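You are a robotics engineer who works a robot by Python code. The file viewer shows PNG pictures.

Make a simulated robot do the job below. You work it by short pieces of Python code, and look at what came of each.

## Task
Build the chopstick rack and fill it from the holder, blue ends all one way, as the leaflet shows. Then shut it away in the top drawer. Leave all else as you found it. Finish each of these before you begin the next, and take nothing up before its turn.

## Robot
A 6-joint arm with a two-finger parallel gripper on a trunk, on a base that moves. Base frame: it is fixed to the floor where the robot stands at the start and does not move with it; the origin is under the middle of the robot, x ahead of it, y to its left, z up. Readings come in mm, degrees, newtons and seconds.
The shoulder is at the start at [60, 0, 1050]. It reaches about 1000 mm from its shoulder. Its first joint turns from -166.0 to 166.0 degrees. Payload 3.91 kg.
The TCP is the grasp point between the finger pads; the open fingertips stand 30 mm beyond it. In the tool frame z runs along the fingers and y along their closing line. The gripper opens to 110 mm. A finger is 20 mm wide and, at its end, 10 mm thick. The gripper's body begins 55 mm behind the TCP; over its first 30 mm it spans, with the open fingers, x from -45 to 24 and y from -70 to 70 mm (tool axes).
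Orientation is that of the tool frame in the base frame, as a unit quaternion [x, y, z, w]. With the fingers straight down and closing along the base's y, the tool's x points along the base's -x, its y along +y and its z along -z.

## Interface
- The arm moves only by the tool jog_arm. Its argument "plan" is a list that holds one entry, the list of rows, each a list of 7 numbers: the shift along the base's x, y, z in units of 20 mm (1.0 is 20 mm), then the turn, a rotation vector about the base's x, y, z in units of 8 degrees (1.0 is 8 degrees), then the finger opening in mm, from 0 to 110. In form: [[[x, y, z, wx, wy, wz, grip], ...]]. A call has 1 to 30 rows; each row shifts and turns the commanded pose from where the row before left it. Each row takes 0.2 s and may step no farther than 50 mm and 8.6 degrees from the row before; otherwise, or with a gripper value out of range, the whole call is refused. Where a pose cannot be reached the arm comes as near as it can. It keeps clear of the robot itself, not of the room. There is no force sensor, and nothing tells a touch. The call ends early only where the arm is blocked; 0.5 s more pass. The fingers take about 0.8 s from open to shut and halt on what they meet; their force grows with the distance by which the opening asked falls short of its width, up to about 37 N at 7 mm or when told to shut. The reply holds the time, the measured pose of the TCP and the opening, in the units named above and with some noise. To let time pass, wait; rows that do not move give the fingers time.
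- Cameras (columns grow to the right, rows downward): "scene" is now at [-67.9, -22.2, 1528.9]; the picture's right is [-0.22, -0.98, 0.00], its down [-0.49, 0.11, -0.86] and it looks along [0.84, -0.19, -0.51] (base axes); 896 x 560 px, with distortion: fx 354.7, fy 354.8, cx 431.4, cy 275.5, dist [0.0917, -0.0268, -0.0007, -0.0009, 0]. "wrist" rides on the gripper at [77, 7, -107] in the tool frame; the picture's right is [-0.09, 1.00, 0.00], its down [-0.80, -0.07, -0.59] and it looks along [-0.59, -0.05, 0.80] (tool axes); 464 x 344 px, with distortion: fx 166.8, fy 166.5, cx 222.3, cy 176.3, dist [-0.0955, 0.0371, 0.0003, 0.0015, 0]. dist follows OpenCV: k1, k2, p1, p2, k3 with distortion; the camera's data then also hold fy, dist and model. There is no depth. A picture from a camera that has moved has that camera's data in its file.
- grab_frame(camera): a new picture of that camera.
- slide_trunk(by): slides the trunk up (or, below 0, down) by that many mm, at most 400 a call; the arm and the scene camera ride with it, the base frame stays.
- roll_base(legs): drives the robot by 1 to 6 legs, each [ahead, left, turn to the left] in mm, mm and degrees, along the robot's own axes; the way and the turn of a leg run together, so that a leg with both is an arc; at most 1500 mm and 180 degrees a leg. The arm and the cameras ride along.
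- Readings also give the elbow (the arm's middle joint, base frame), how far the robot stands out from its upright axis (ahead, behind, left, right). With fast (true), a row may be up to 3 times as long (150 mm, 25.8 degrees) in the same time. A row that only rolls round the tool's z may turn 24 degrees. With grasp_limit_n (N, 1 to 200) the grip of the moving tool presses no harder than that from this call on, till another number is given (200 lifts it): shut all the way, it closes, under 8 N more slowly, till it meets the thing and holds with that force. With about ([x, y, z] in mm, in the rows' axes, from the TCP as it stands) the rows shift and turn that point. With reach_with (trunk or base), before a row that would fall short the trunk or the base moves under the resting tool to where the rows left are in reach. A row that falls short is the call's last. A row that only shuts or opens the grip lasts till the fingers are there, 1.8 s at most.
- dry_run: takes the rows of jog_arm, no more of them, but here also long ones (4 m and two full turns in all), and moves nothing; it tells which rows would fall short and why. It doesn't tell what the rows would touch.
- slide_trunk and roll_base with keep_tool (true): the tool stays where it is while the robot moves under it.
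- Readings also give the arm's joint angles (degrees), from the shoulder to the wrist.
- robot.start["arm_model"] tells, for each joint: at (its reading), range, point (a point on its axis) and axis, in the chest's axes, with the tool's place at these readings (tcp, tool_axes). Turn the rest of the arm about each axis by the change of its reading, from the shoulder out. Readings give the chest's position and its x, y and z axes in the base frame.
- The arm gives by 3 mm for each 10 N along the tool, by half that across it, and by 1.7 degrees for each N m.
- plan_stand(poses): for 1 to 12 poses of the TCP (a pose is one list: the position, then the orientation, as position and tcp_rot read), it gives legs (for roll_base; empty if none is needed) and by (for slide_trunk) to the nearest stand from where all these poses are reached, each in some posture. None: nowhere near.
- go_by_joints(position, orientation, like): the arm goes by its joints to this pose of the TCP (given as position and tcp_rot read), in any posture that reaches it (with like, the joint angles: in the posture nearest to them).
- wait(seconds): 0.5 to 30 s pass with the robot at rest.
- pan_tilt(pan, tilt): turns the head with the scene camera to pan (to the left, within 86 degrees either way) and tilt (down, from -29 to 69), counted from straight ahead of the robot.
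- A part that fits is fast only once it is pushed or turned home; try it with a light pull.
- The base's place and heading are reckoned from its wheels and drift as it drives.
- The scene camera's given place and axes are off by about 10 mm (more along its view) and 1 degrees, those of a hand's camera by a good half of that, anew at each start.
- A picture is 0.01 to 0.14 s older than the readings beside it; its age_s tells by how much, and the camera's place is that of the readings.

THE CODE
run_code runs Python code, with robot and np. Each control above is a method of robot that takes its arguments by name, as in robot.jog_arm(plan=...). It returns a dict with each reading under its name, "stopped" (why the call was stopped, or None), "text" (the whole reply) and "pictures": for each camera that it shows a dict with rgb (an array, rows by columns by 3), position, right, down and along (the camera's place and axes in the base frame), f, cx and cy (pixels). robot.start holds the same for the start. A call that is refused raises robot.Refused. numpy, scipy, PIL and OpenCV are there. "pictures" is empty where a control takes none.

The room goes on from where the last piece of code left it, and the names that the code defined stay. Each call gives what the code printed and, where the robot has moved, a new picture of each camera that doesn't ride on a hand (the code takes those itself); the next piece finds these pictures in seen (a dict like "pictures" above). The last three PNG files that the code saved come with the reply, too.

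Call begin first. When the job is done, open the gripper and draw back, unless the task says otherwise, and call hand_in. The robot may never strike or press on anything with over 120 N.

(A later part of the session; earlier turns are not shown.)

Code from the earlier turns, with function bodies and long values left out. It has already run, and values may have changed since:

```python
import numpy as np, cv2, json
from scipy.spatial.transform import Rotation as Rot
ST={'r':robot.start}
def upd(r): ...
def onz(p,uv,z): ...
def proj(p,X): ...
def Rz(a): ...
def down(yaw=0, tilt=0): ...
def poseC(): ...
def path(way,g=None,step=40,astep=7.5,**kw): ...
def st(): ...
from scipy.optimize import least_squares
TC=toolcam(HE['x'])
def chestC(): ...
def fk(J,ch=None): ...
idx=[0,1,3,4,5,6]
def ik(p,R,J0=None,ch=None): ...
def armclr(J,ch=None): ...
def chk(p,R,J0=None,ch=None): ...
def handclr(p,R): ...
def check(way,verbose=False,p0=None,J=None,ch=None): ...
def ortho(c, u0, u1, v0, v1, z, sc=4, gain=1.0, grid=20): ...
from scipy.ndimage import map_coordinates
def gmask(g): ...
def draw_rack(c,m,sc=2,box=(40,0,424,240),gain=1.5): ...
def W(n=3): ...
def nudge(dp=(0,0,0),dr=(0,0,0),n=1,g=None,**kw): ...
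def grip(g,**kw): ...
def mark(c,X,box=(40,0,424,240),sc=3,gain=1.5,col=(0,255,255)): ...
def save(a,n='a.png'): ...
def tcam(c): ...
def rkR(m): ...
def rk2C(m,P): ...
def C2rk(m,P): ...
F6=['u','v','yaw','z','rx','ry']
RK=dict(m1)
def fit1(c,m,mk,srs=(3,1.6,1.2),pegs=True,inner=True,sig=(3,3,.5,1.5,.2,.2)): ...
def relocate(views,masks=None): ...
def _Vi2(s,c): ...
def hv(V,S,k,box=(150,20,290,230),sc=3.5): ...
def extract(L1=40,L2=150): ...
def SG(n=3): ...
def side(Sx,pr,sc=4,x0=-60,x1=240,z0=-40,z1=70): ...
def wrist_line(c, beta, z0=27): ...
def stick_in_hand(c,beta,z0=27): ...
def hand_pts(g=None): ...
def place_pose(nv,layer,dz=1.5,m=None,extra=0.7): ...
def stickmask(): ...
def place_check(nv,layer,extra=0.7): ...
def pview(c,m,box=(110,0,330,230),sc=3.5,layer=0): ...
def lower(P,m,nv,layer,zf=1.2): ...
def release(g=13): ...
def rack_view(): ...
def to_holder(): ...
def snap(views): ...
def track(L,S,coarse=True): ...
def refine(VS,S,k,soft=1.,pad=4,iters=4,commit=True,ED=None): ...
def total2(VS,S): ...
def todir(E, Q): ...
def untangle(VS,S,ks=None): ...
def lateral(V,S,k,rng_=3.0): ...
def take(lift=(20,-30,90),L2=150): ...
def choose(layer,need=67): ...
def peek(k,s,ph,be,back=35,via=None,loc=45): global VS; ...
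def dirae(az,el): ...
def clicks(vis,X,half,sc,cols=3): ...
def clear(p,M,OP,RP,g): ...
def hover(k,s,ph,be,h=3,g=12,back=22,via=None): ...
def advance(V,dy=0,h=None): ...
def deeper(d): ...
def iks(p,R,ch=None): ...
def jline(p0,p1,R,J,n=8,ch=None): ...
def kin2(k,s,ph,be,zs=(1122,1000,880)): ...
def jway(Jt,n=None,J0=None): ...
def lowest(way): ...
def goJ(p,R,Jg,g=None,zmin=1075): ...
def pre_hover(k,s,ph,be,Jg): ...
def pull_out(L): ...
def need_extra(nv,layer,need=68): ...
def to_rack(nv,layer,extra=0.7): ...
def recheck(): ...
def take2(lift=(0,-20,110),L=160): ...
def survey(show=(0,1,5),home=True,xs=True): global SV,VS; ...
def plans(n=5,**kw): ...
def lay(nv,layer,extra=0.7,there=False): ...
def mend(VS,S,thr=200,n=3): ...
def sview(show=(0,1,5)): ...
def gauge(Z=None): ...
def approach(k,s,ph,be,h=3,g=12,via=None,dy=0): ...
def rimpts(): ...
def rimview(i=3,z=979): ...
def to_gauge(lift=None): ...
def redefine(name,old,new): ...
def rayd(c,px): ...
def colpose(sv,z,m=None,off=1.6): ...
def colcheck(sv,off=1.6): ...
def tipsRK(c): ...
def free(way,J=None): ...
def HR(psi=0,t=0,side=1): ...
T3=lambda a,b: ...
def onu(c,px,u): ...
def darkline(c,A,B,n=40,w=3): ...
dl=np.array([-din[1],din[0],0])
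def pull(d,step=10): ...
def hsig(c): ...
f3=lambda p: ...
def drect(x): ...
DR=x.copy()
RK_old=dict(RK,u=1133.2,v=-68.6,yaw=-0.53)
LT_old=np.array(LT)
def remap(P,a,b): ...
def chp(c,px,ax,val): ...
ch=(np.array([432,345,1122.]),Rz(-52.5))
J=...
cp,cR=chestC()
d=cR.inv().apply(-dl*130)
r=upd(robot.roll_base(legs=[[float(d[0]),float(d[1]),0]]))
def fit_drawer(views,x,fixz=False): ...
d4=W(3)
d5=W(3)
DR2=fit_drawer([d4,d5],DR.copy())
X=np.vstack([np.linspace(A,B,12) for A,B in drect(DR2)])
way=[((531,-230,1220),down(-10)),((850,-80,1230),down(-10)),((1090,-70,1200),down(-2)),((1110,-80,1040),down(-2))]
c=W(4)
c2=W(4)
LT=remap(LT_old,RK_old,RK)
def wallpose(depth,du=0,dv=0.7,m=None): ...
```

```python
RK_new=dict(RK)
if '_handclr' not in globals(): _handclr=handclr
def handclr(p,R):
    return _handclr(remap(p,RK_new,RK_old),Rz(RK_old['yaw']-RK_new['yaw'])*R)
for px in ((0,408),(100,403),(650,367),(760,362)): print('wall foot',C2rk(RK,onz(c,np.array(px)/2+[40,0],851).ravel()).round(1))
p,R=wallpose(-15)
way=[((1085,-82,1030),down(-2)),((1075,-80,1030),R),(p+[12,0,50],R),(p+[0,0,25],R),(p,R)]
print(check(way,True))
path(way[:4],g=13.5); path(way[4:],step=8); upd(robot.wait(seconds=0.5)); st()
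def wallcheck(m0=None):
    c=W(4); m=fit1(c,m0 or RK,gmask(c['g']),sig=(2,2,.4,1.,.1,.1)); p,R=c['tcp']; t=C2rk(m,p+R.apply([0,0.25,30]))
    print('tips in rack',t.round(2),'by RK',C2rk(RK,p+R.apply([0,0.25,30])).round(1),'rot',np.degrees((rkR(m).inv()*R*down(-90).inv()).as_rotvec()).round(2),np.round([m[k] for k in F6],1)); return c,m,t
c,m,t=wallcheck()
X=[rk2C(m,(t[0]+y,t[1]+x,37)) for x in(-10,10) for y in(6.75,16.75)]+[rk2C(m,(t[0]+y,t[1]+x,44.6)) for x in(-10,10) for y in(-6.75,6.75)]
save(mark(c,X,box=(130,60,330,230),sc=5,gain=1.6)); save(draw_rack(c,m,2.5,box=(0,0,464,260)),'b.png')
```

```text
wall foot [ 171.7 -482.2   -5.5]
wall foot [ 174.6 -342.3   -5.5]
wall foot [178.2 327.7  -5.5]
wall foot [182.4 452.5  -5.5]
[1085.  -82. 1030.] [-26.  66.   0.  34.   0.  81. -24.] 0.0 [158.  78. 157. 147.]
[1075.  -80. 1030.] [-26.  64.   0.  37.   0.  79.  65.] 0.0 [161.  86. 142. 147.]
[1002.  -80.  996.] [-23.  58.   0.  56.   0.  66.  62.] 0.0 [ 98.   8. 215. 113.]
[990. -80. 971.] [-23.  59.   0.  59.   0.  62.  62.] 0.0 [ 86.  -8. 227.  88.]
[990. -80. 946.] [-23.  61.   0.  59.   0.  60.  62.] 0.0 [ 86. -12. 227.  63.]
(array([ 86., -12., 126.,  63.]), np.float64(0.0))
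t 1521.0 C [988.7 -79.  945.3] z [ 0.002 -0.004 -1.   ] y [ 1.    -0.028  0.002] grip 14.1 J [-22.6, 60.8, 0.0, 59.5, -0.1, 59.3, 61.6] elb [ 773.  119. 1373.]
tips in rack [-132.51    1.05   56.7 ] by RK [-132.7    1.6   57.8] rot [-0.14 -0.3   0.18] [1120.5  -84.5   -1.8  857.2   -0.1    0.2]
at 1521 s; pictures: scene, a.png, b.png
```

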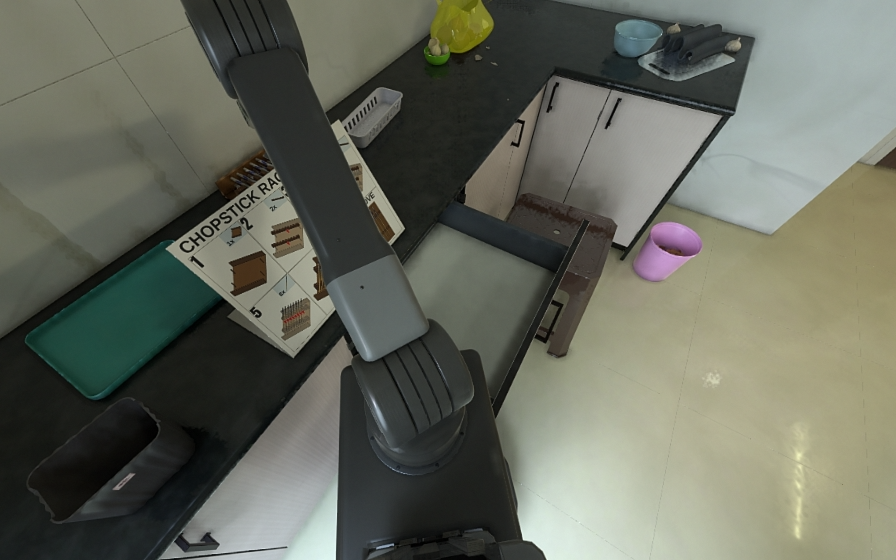

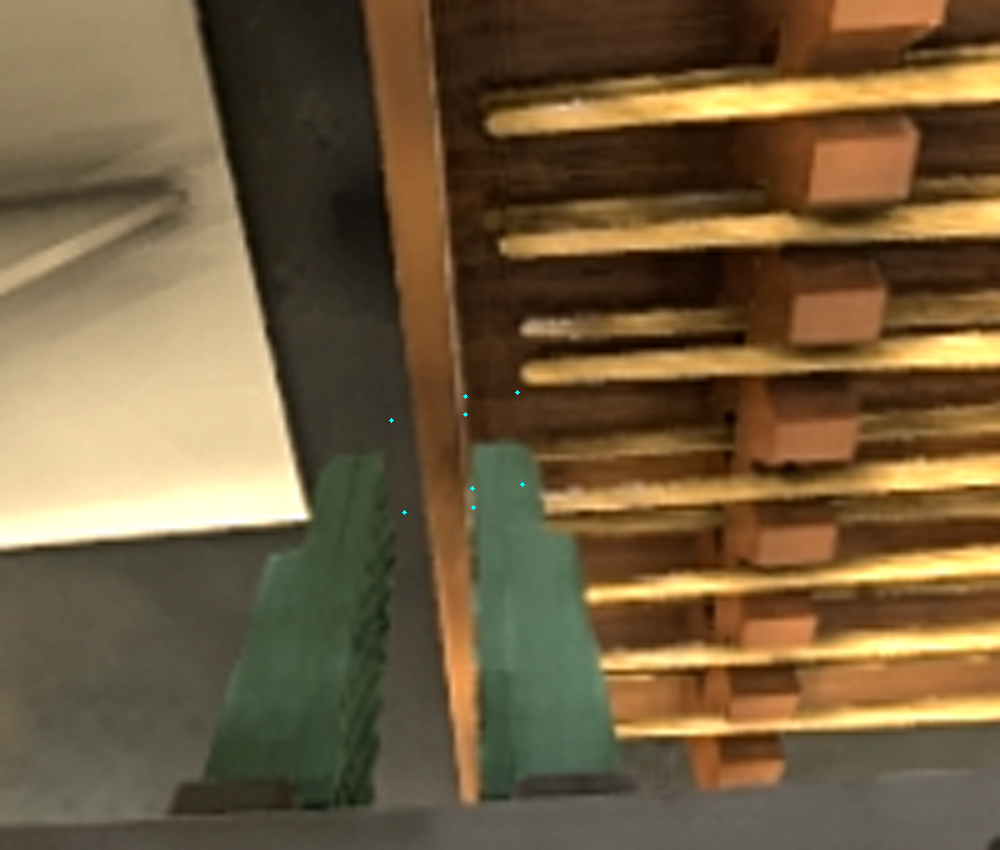

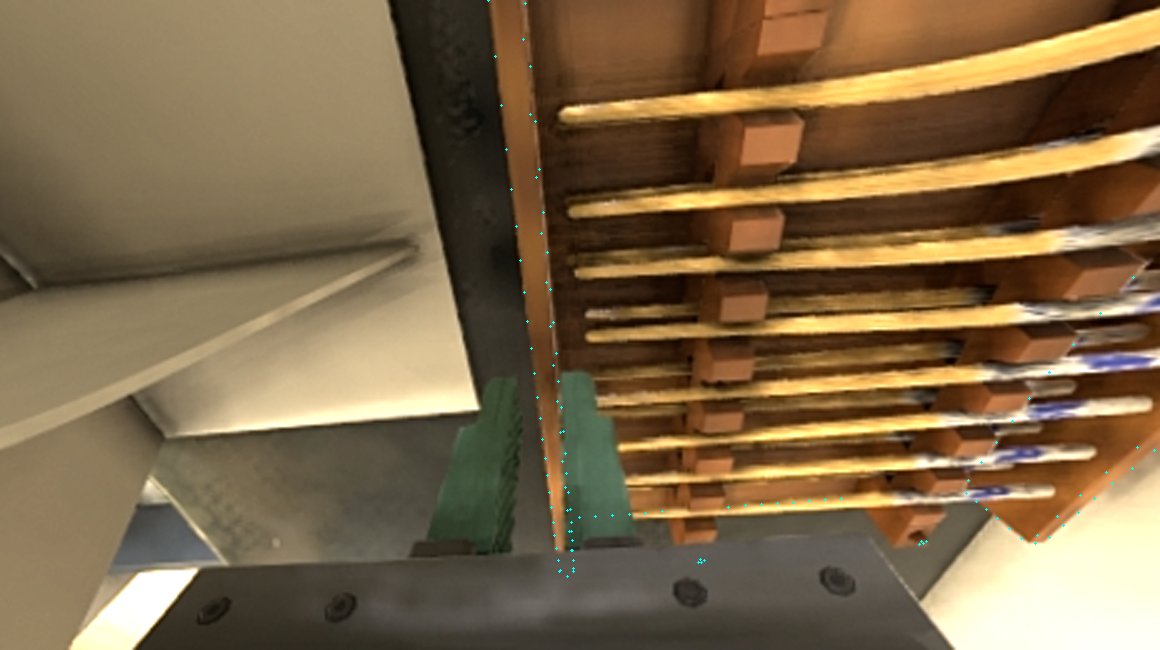

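```python
nudge((0.2,-0.2,-10),n=3); upd(robot.wait(seconds=0.5)); c,m,t=wallcheck(); a0=mark(c,[],box=(150,80,300,230),sc=5,gain=1.6)
assert abs(t[0]+132.3)<1.3 and abs(t[1]-0.7)<1.5
nudge((0,0,32.6-t[2]),n=5); upd(robot.wait(seconds=0.5)); c,m,t=wallcheck(); a1=mark(c,[],box=(150,80,300,230),sc=5,gain=1.6)
save(np.hstack([a0,a1]))
```

```text
tips in rack [-132.32   -0.03   46.73] by RK [-131.5    0.8   47.8] rot [-0.11 -0.36  0.17] [1121.5  -84.4   -1.8  857.2   -0.1    0.2]
tips in rack [-131.67   -1.08   33.18] by RK [-131.2   -0.1   34.4] rot [-0.19 -0.17  0.24] [1121.3  -84.4   -1.9  857.8   -0.    -0. ]
at 1524 s; pictures: scene, a.png
```

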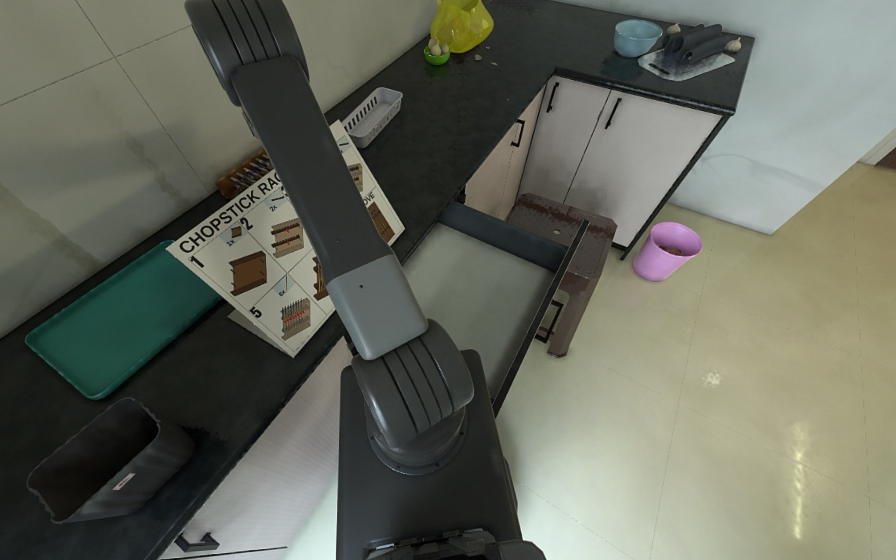

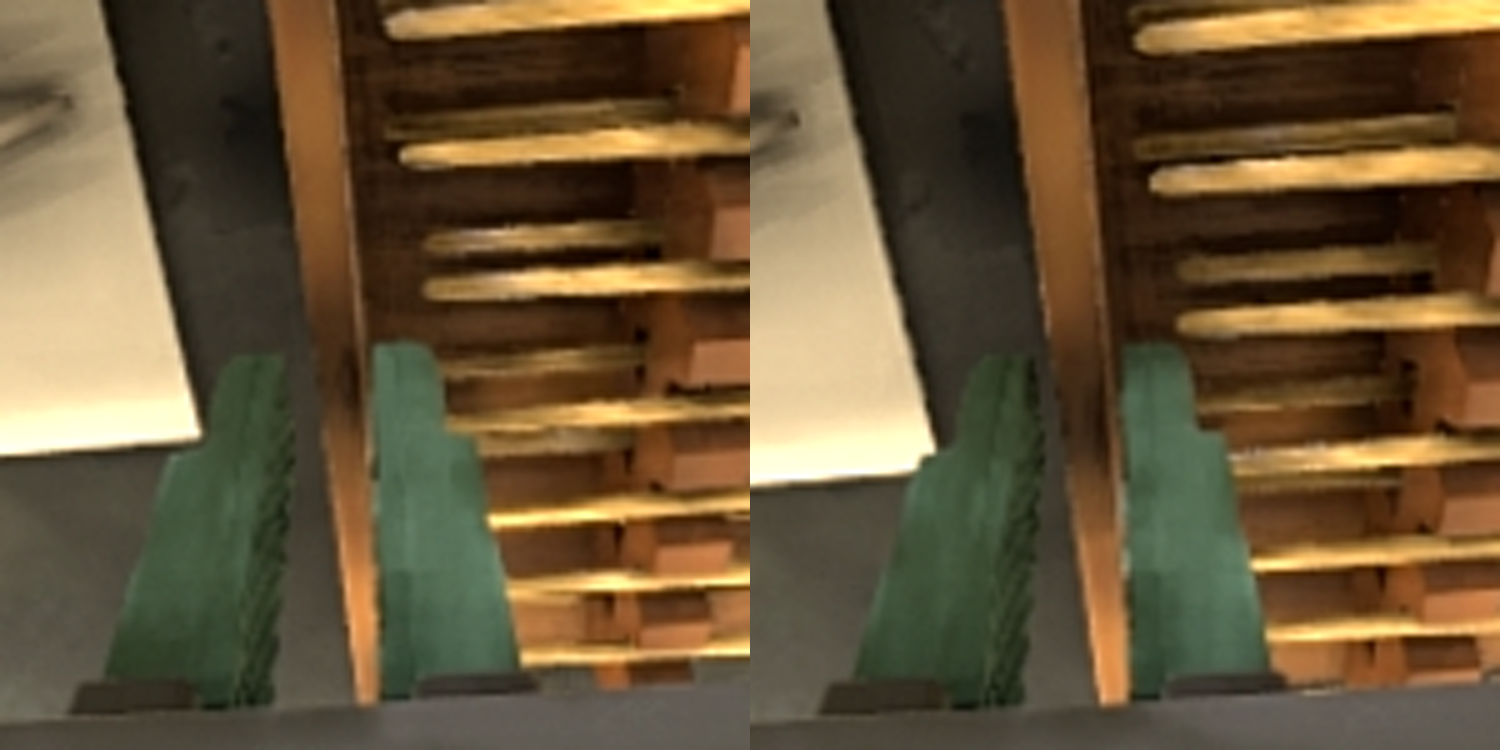

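```python
w=grip(0,grasp_limit_n=25); print('wall',w); c0=W(2); p0=poseC()[0]
assert 6<w<9.5
ru=rkR(RK).apply([1,0,0])
nudge(ru*25,n=10); upd(robot.wait(seconds=0.5)); c1=W(2); dp=poseC()[0]-p0; print(dp.round(1))
grip(12.5); RK['u']+=float(dp[0]); RK['v']+=float(dp[1])
c,m,t=wallcheck()
save(np.hstack([mark(q,[],box=(150,80,300,230),sc=4,gain=1.6) for q in(c0,c1,c)])); save(draw_rack(c,m,2.5,box=(0,0,464,260)),'b.png')
```

```text
wall 7.8
[22.5 -0.4  0.5]
tips in rack [-129.96   -0.91   33.44] by RK [-129.6    0.1   33.9] rot [-0.06  0.18  0.25] [1143.7  -84.8   -1.9  856.9   -0.    -0. ]
at 1530 s; pictures: scene, a.png, b.png
```

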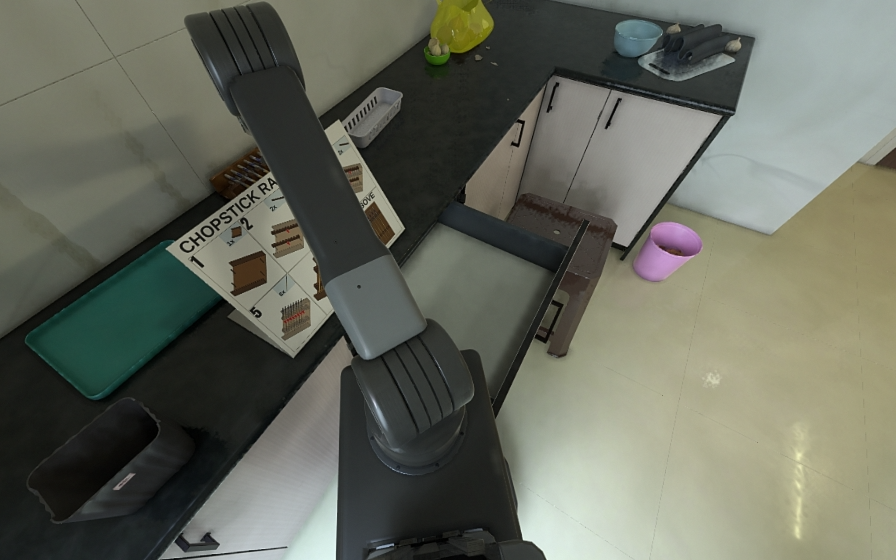

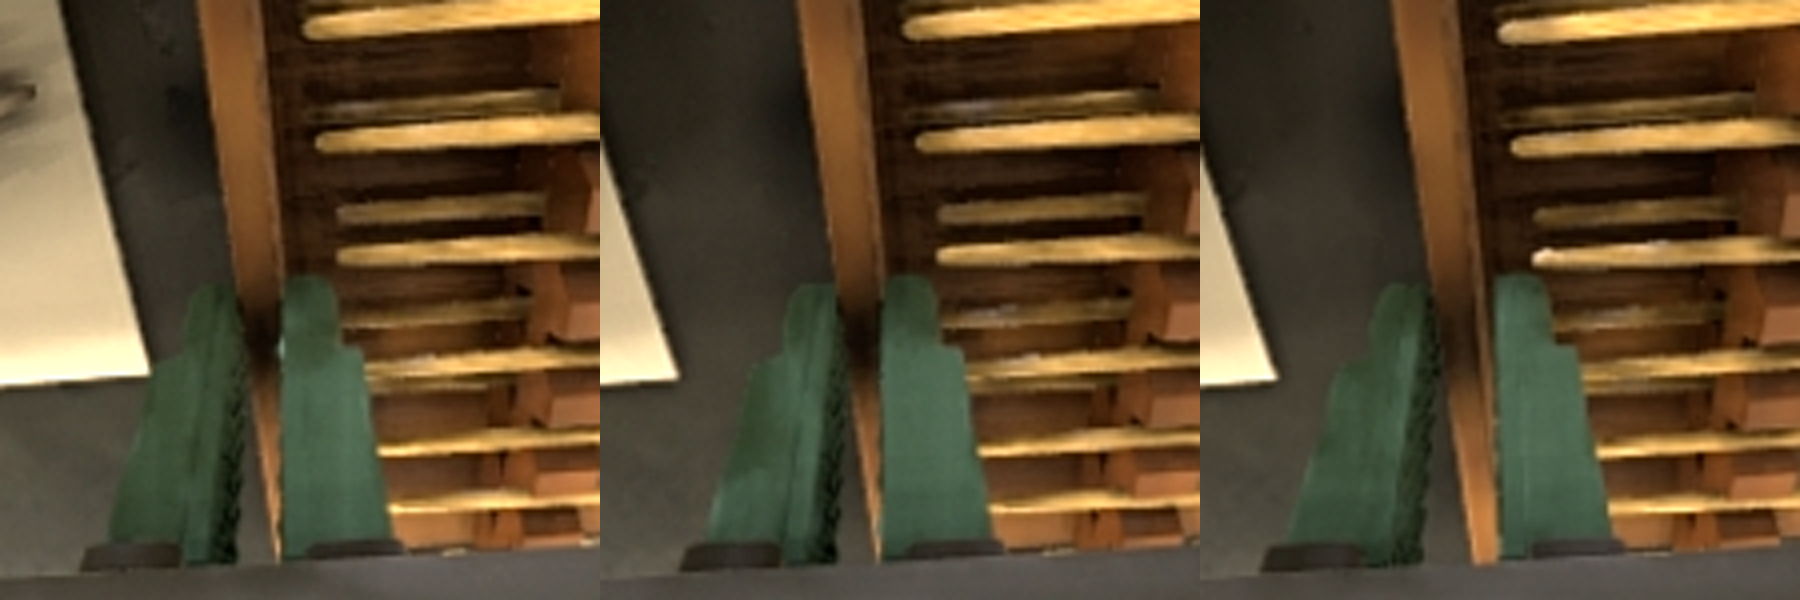

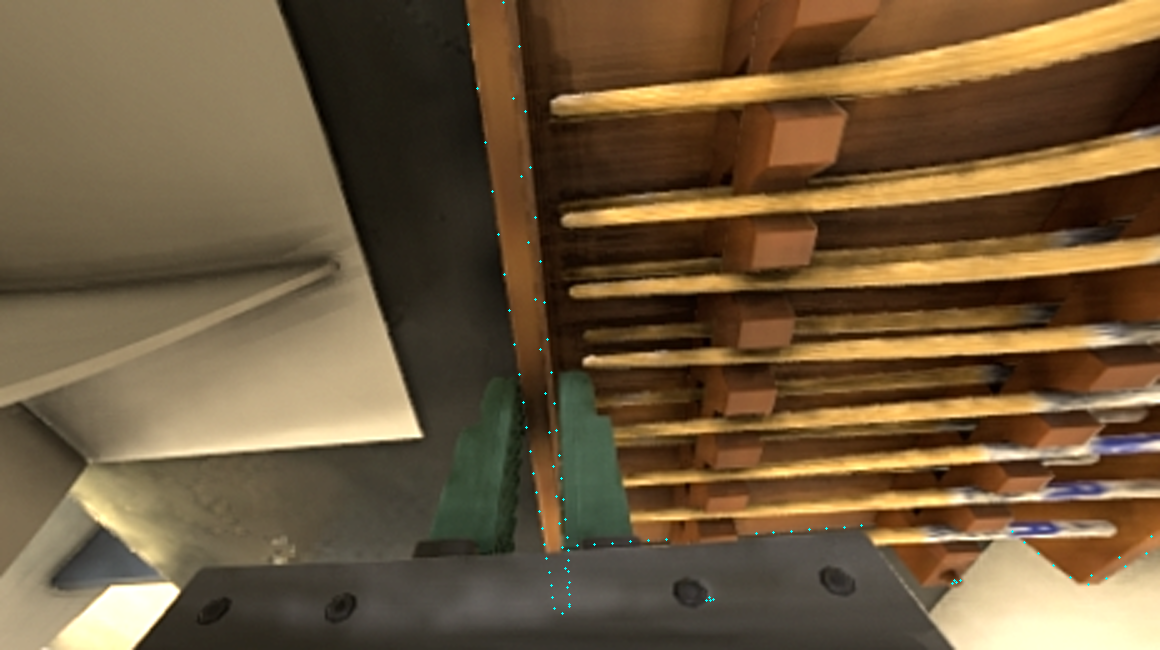

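```python
def toolortho(c,zt): 
    q=tcam(c); o=ortho(q,-30,50,-25,75,zt,10,1.5,10)
    g=c['g']/2
    for y0,y1 in((g,g+10),(g,g+15),(-g-10,-g)): cv2.rectangle(o,(int((75-y1)*10),int((50-10)*10)),(int((75-y0)*10),int((50+10)*10)),(255,0,255),1)
    return o
zt_u=30-(37-t[2]); save(np.hstack([toolortho(c,zt_u),toolortho(c,zt_u+22)])[:,::1])
```

```text
at 1530 s; pictures: a.png
```

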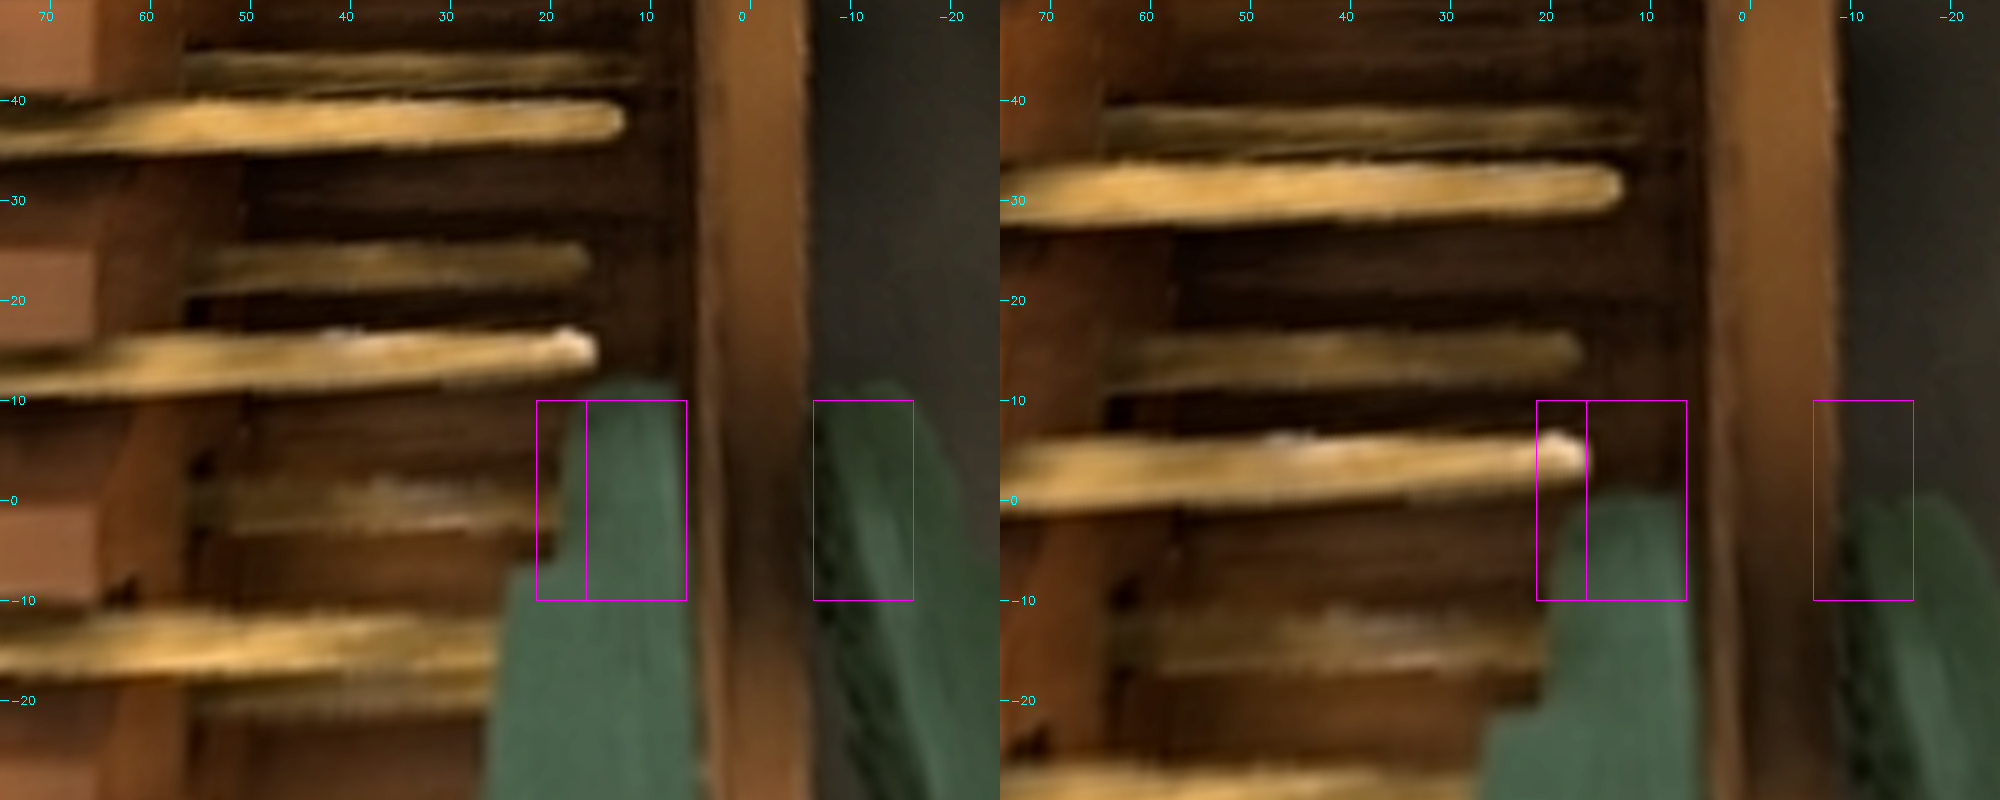

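```python
RK.update(u=m['u'],v=m['v']-0.2,yaw=-1.8); cS0=SG(2)
nudge((-0.9,0,-13),n=5); upd(robot.wait(seconds=0.5)); c,m,t=wallcheck(); a0=mark(c,[],box=(150,80,300,230),sc=4,gain=1.6); o0=toolortho(c,30-(37-t[2]))
t0=tipsRK(c); print('armclr',round(armclr(np.array(ST['r']['joint angles']))))
assert abs(t0[1])<2 and abs(t0[0]+131)<2
nudge((0,0,5.8-t0[2]),n=5); upd(robot.wait(seconds=0.5)); c,m,t=wallcheck(); a1=mark(c,[],box=(150,80,300,230),sc=4,gain=1.6)
print('armclr',round(armclr(np.array(ST['r']['joint angles'])))); st()
save(np.hstack([a0,a1,cv2.resize(o0,(750,600))]))
```

```text
tips in rack [-130.5    -1.86   20.57] by RK [-129.9   -2.    20.7] rot [-0.1   0.25  0.28] [1144.3  -85.5   -1.9  856.6    0.    -0. ]
armclr 78
Traceback (most recent call last):
  File "code195", line 4, in <module>
    assert abs(t0[1])<2 and abs(t0[0]+131)<2
           ^^^^^^^^^^^^^^^^^^^^^^^^^^^^^^^^^
AssertionError
at 1531 s; pictures: scene
```

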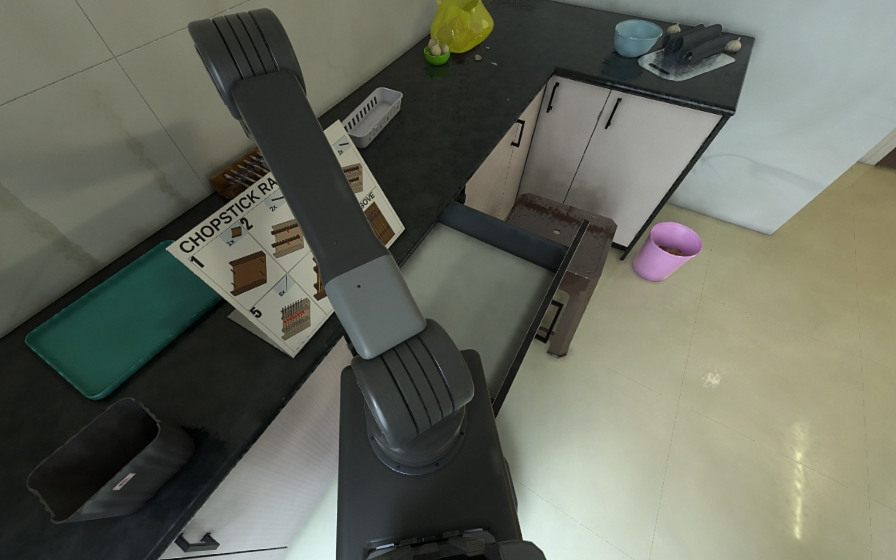

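```python
zt_u=30-(37-t[2]); save(np.hstack([toolortho(c,zt_u),toolortho(c,zt_u+22)]))
```

```text
at 1531 s; pictures: a.png
```

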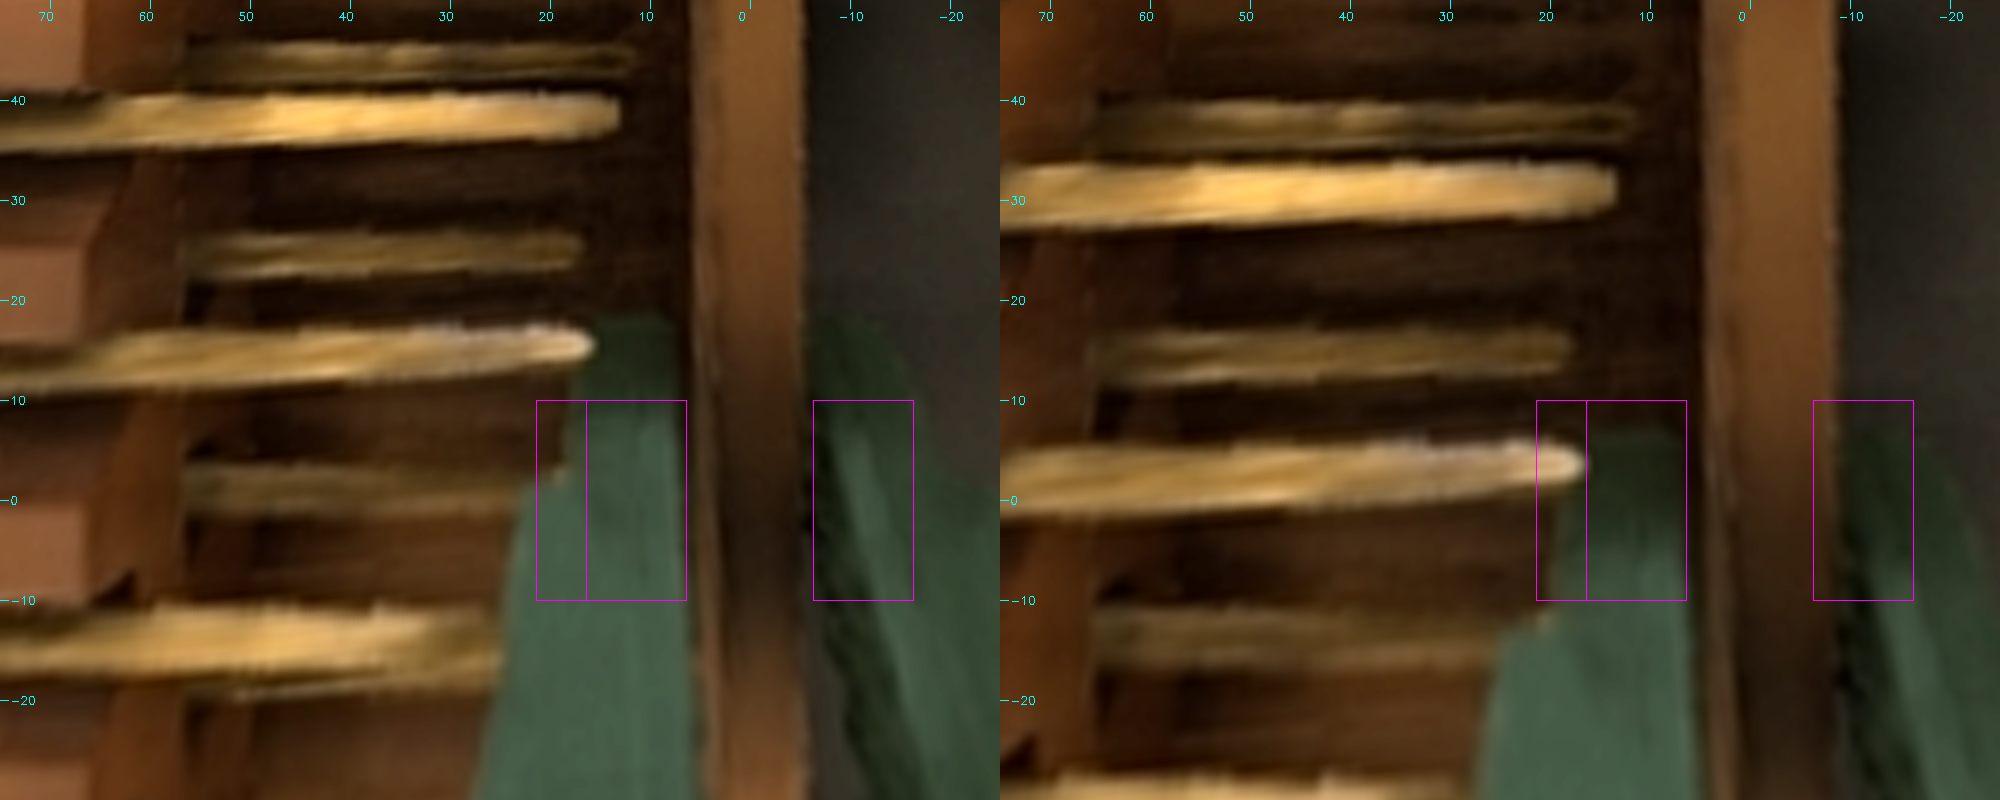

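```python
nudge((-0.3,0.8,-14.5),n=6); upd(robot.wait(seconds=0.5)); c,m,t=wallcheck(); print('armclr',round(armclr(np.array(ST['r']['joint angles'])))); st()
zt_u=30-(37-t[2]); save(np.hstack([toolortho(c,zt_u),toolortho(c,zt_u+22)]),'b.png'); save(draw_rack(c,m,2.5,box=(0,0,464,260)))
```

```text
tips in rack [-130.51   -1.06    7.32] by RK [-131.1   -0.     7.4] rot [-0.1   0.21  0.3 ] [1143.1  -84.2   -1.9  856.5   -0.     0. ]
armclr 69
t 1533.3 C [1013.   -80.6  893.8] z [-0.004 -0.002 -1.   ] y [ 1.    -0.029 -0.004] grip 12.7 J [-23.6, 67.7, 0.0, 54.0, -0.2, 58.4, 62.6] elb [ 798.  113. 1334.]
at 1533 s; pictures: scene, b.png, a.png
```

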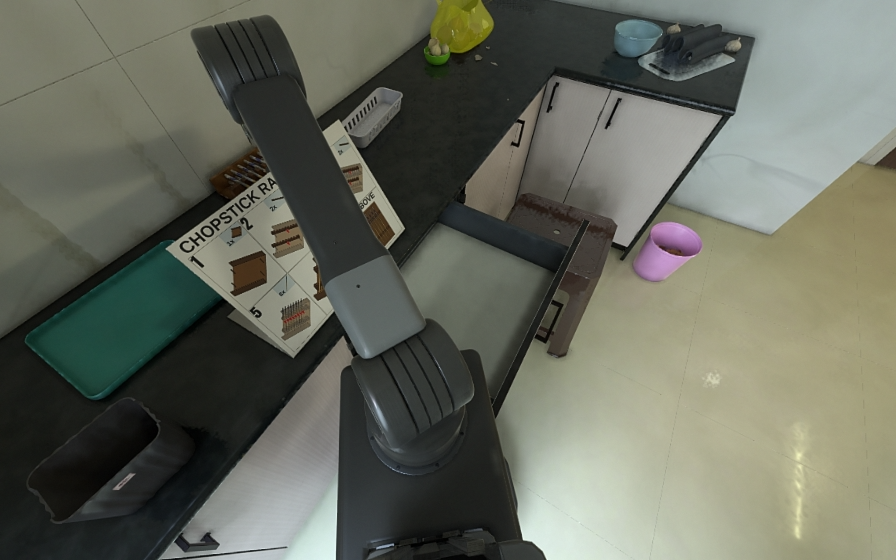

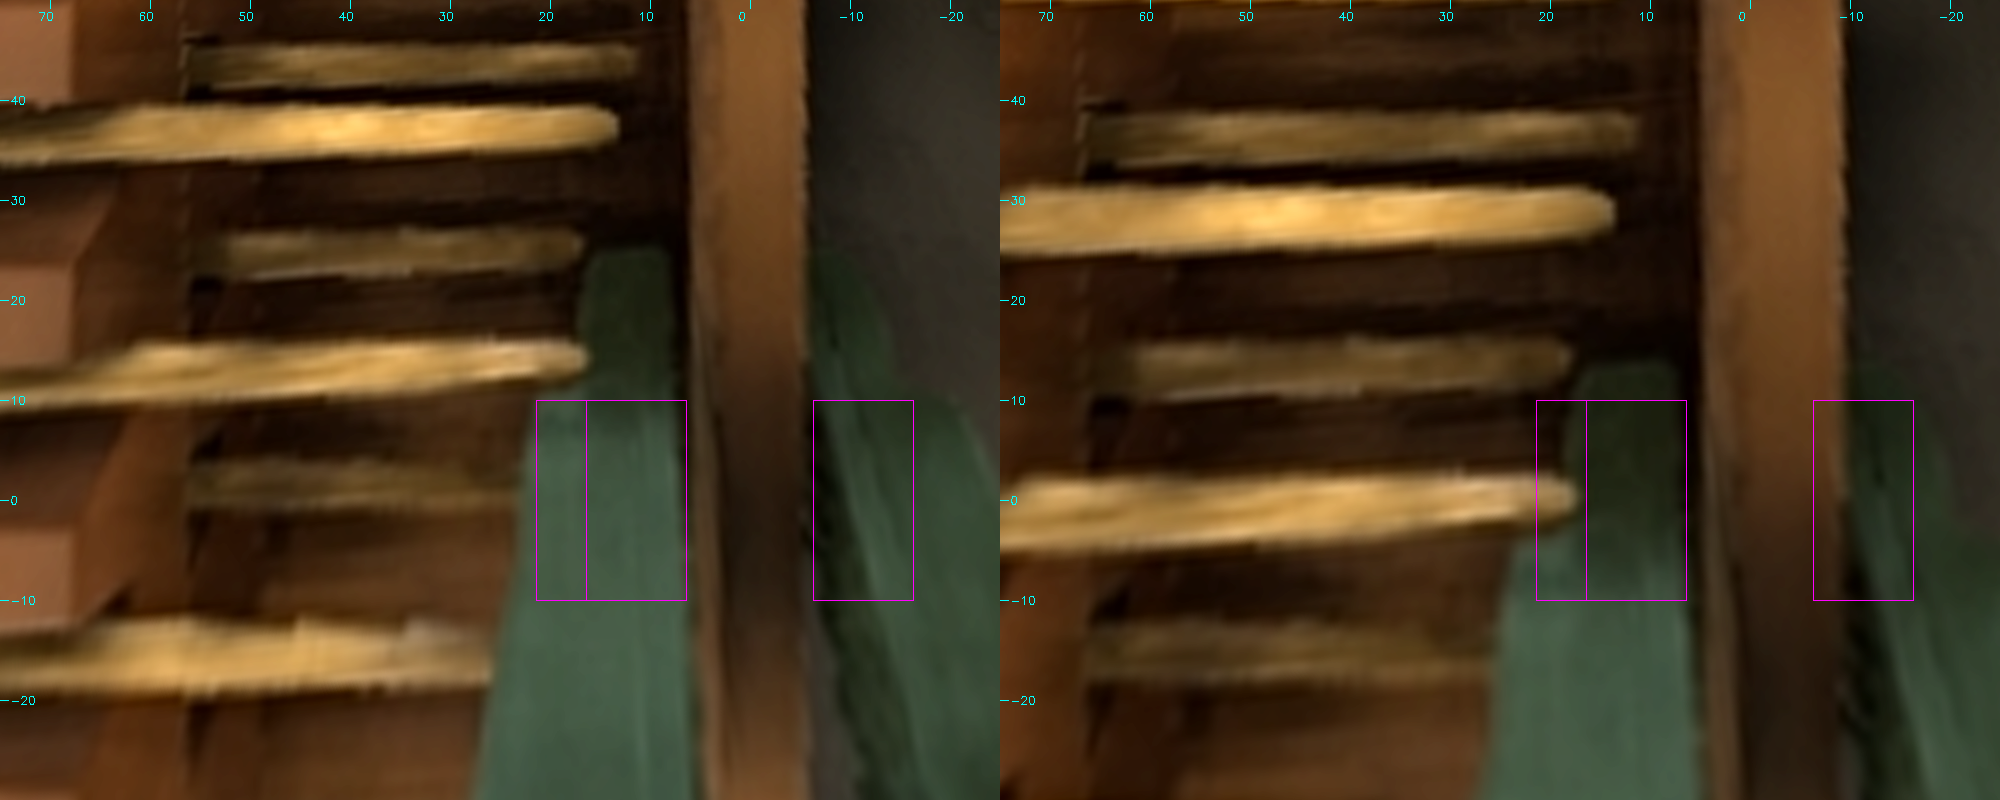

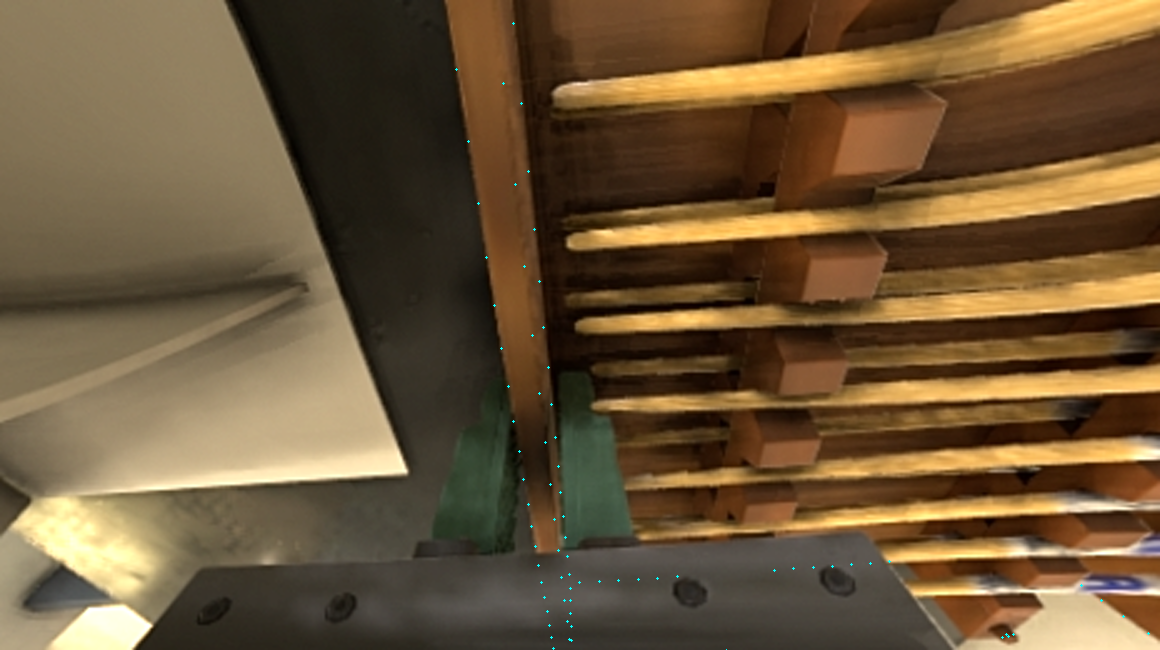

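```python
w=grip(0,grasp_limit_n=200); print('wall',w); upd(robot.wait(seconds=0.5)); cR0=W(4); PG=cR0['tcp']; print(PG[0].round(1))
mG=dict(RK); ZT_TOP=30-(44.6-7.3)
g0=cv2.cvtColor(cR0['rgb'],cv2.COLOR_RGB2GRAY)
# tooth top corners of the near bar, as features with known place in the tool frame
Pk=np.array([(-60+du,v_+dv,44.3) for v_ in np.arange(-72,73,24) for du in(-8,8) for dv in(-4.7,4.7)])
Pt=PG[1].inv().apply(rk2C(mG,Pk)-PG[0]); uv0=proj(TC,Pt).astype(np.float32)
ok0=(uv0[:,1]>8)&(uv0[:,1]<205)&(uv0[:,0]<455); Pt=Pt[ok0]; uv0=uv0[ok0]
def sag(c,verbose=True):
    g=cv2.cvtColor(c['rgb'],cv2.COLOR_RGB2GRAY)
    nz=lambda g:np.clip(128+60*(g-cv2.GaussianBlur(g.astype(np.float32),(0,0),8))/(cv2.GaussianBlur(np.abs(g-cv2.GaussianBlur(g.astype(np.float32),(0,0),8)),(0,0),12)+2),0,255).astype(np.uint8)
    uv,s_,e_=cv2.calcOpticalFlowPyrLK(nz(g0),nz(g),uv0.reshape(-1,1,2),None,winSize=(11,11),maxLevel=2); uv=uv.reshape(-1,2); k=s_.ravel()>0
    piv=np.array([0,0,11.])
    f=lambda r:(proj(TC,Rot.from_rotvec(np.radians(r[:3])).apply(Pt[k]-piv)+piv+[0,0,r[3]])-uv[k]).ravel()
    s=least_squares(lambda r:np.r_[f(r),r[3]*1.5],np.zeros(4),loss='cauchy',f_scale=0.4); p,R=c['tcp']
    Rr=R*Rot.from_rotvec(np.radians(s.x[:3])); ny=Rr.apply([0,1,0]); nx=Rr.apply([1,0,0])
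    if verbose: print('in grip (rx,ry,rz,dz)',s.x.round(2),'res',np.median(np.abs(s.fun)).round(2),'| far end down deg',round(-np.degrees(np.arcsin(ny[2])),2),'roll',round(np.degrees(np.arcsin(nx[2])),2),'tcp',p.round(1),'grip',ST['r']['grip_width'])
    return s.x,Rr
nudge((0,0,12),n=6); upd(robot.wait(seconds=1.0)); c=W(3); sag(c)
save(np.hstack([mark(cR0,PG[1].apply(Pt)+PG[0],box=(120,0,464,260),sc=2.5),mark(c,[],box=(120,0,464,260),sc=2.5)]))
```

```text
wall 7.7
[1012.7  -80.7  893.7]
in grip (rx,ry,rz,dz) [ 0.43 -0.05  0.01  0.03] res 0.08 | far end down deg 1.91 roll -0.1 tcp [1013.3  -82.3  902. ] grip 8.1
at 1538 s; pictures: scene, a.png
```

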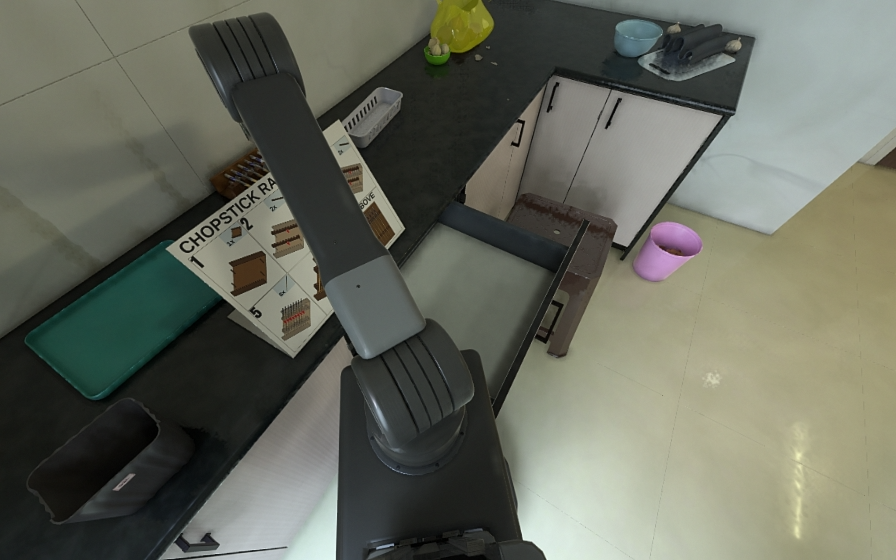

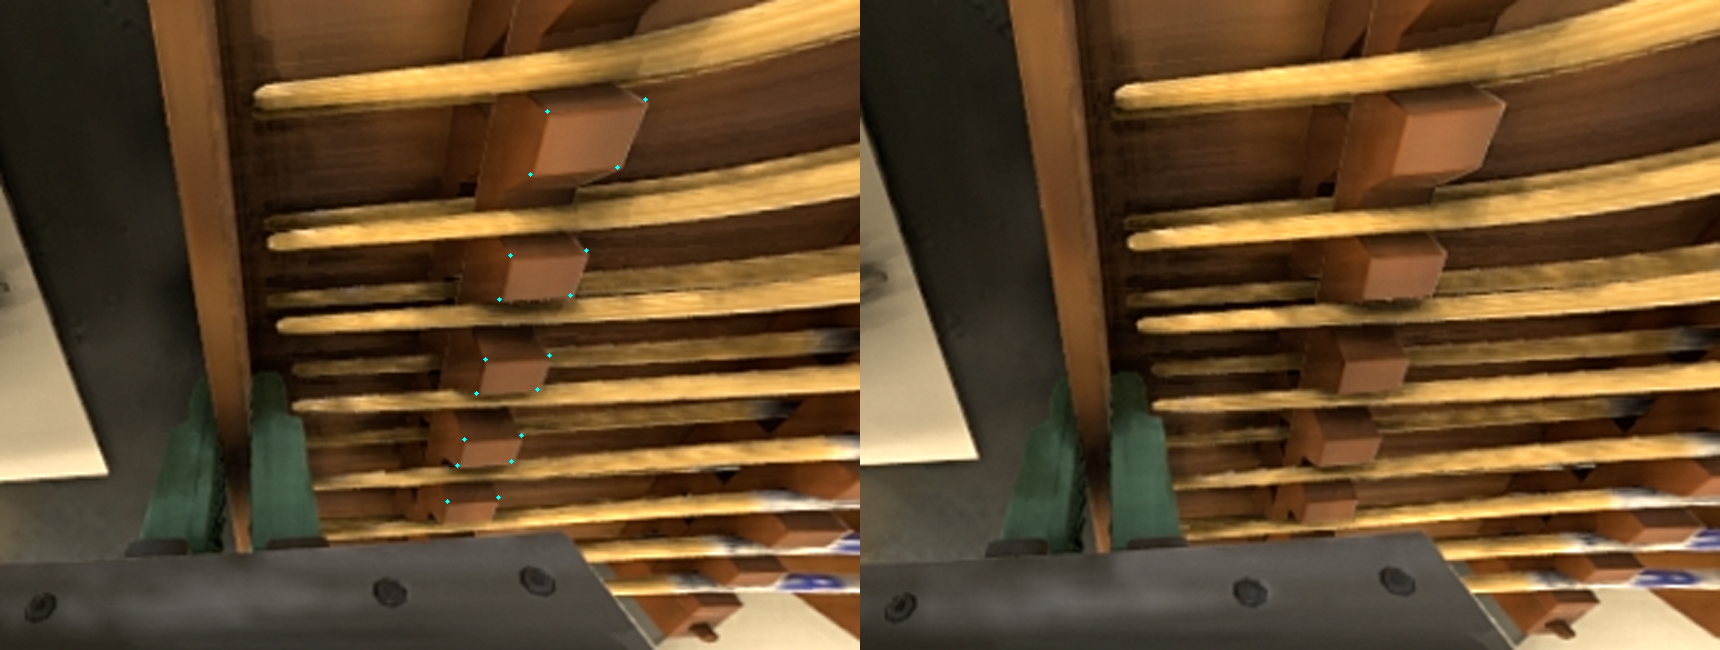

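```python
nudge((0,0,15),n=8); upd(robot.wait(seconds=1.0)); c=W(3); sag(c); st()
upd(robot.wait(seconds=2.0)); c=W(3); sag(c)
save(np.hstack([mark(cR0,[],box=(120,0,464,260),sc=2.5),mark(c,[],box=(120,0,464,260),sc=2.5)]))
```

```text
in grip (rx,ry,rz,dz) [ 0.6  -0.07  0.02 -0.01] res 0.1 | far end down deg 0.74 roll 0.02 tcp [1013.6  -81.2  919.7] grip 8.1
t 1541.3 C [1012.8  -81.2  920.3] z [-0.002  0.001 -1.   ] y [ 1.    -0.028 -0.002] grip 8.1 J [-23.5, 65.2, 0.0, 54.2, 0.0, 60.6, 62.6] elb [ 791.  117. 1348.]
in grip (rx,ry,rz,dz) [ 0.61 -0.05  0.02 -0.  ] res 0.09 | far end down deg 0.76 roll 0.04 tcp [1013.5  -81.2  919.7] grip 8.1
at 1543 s; pictures: scene, a.png
```

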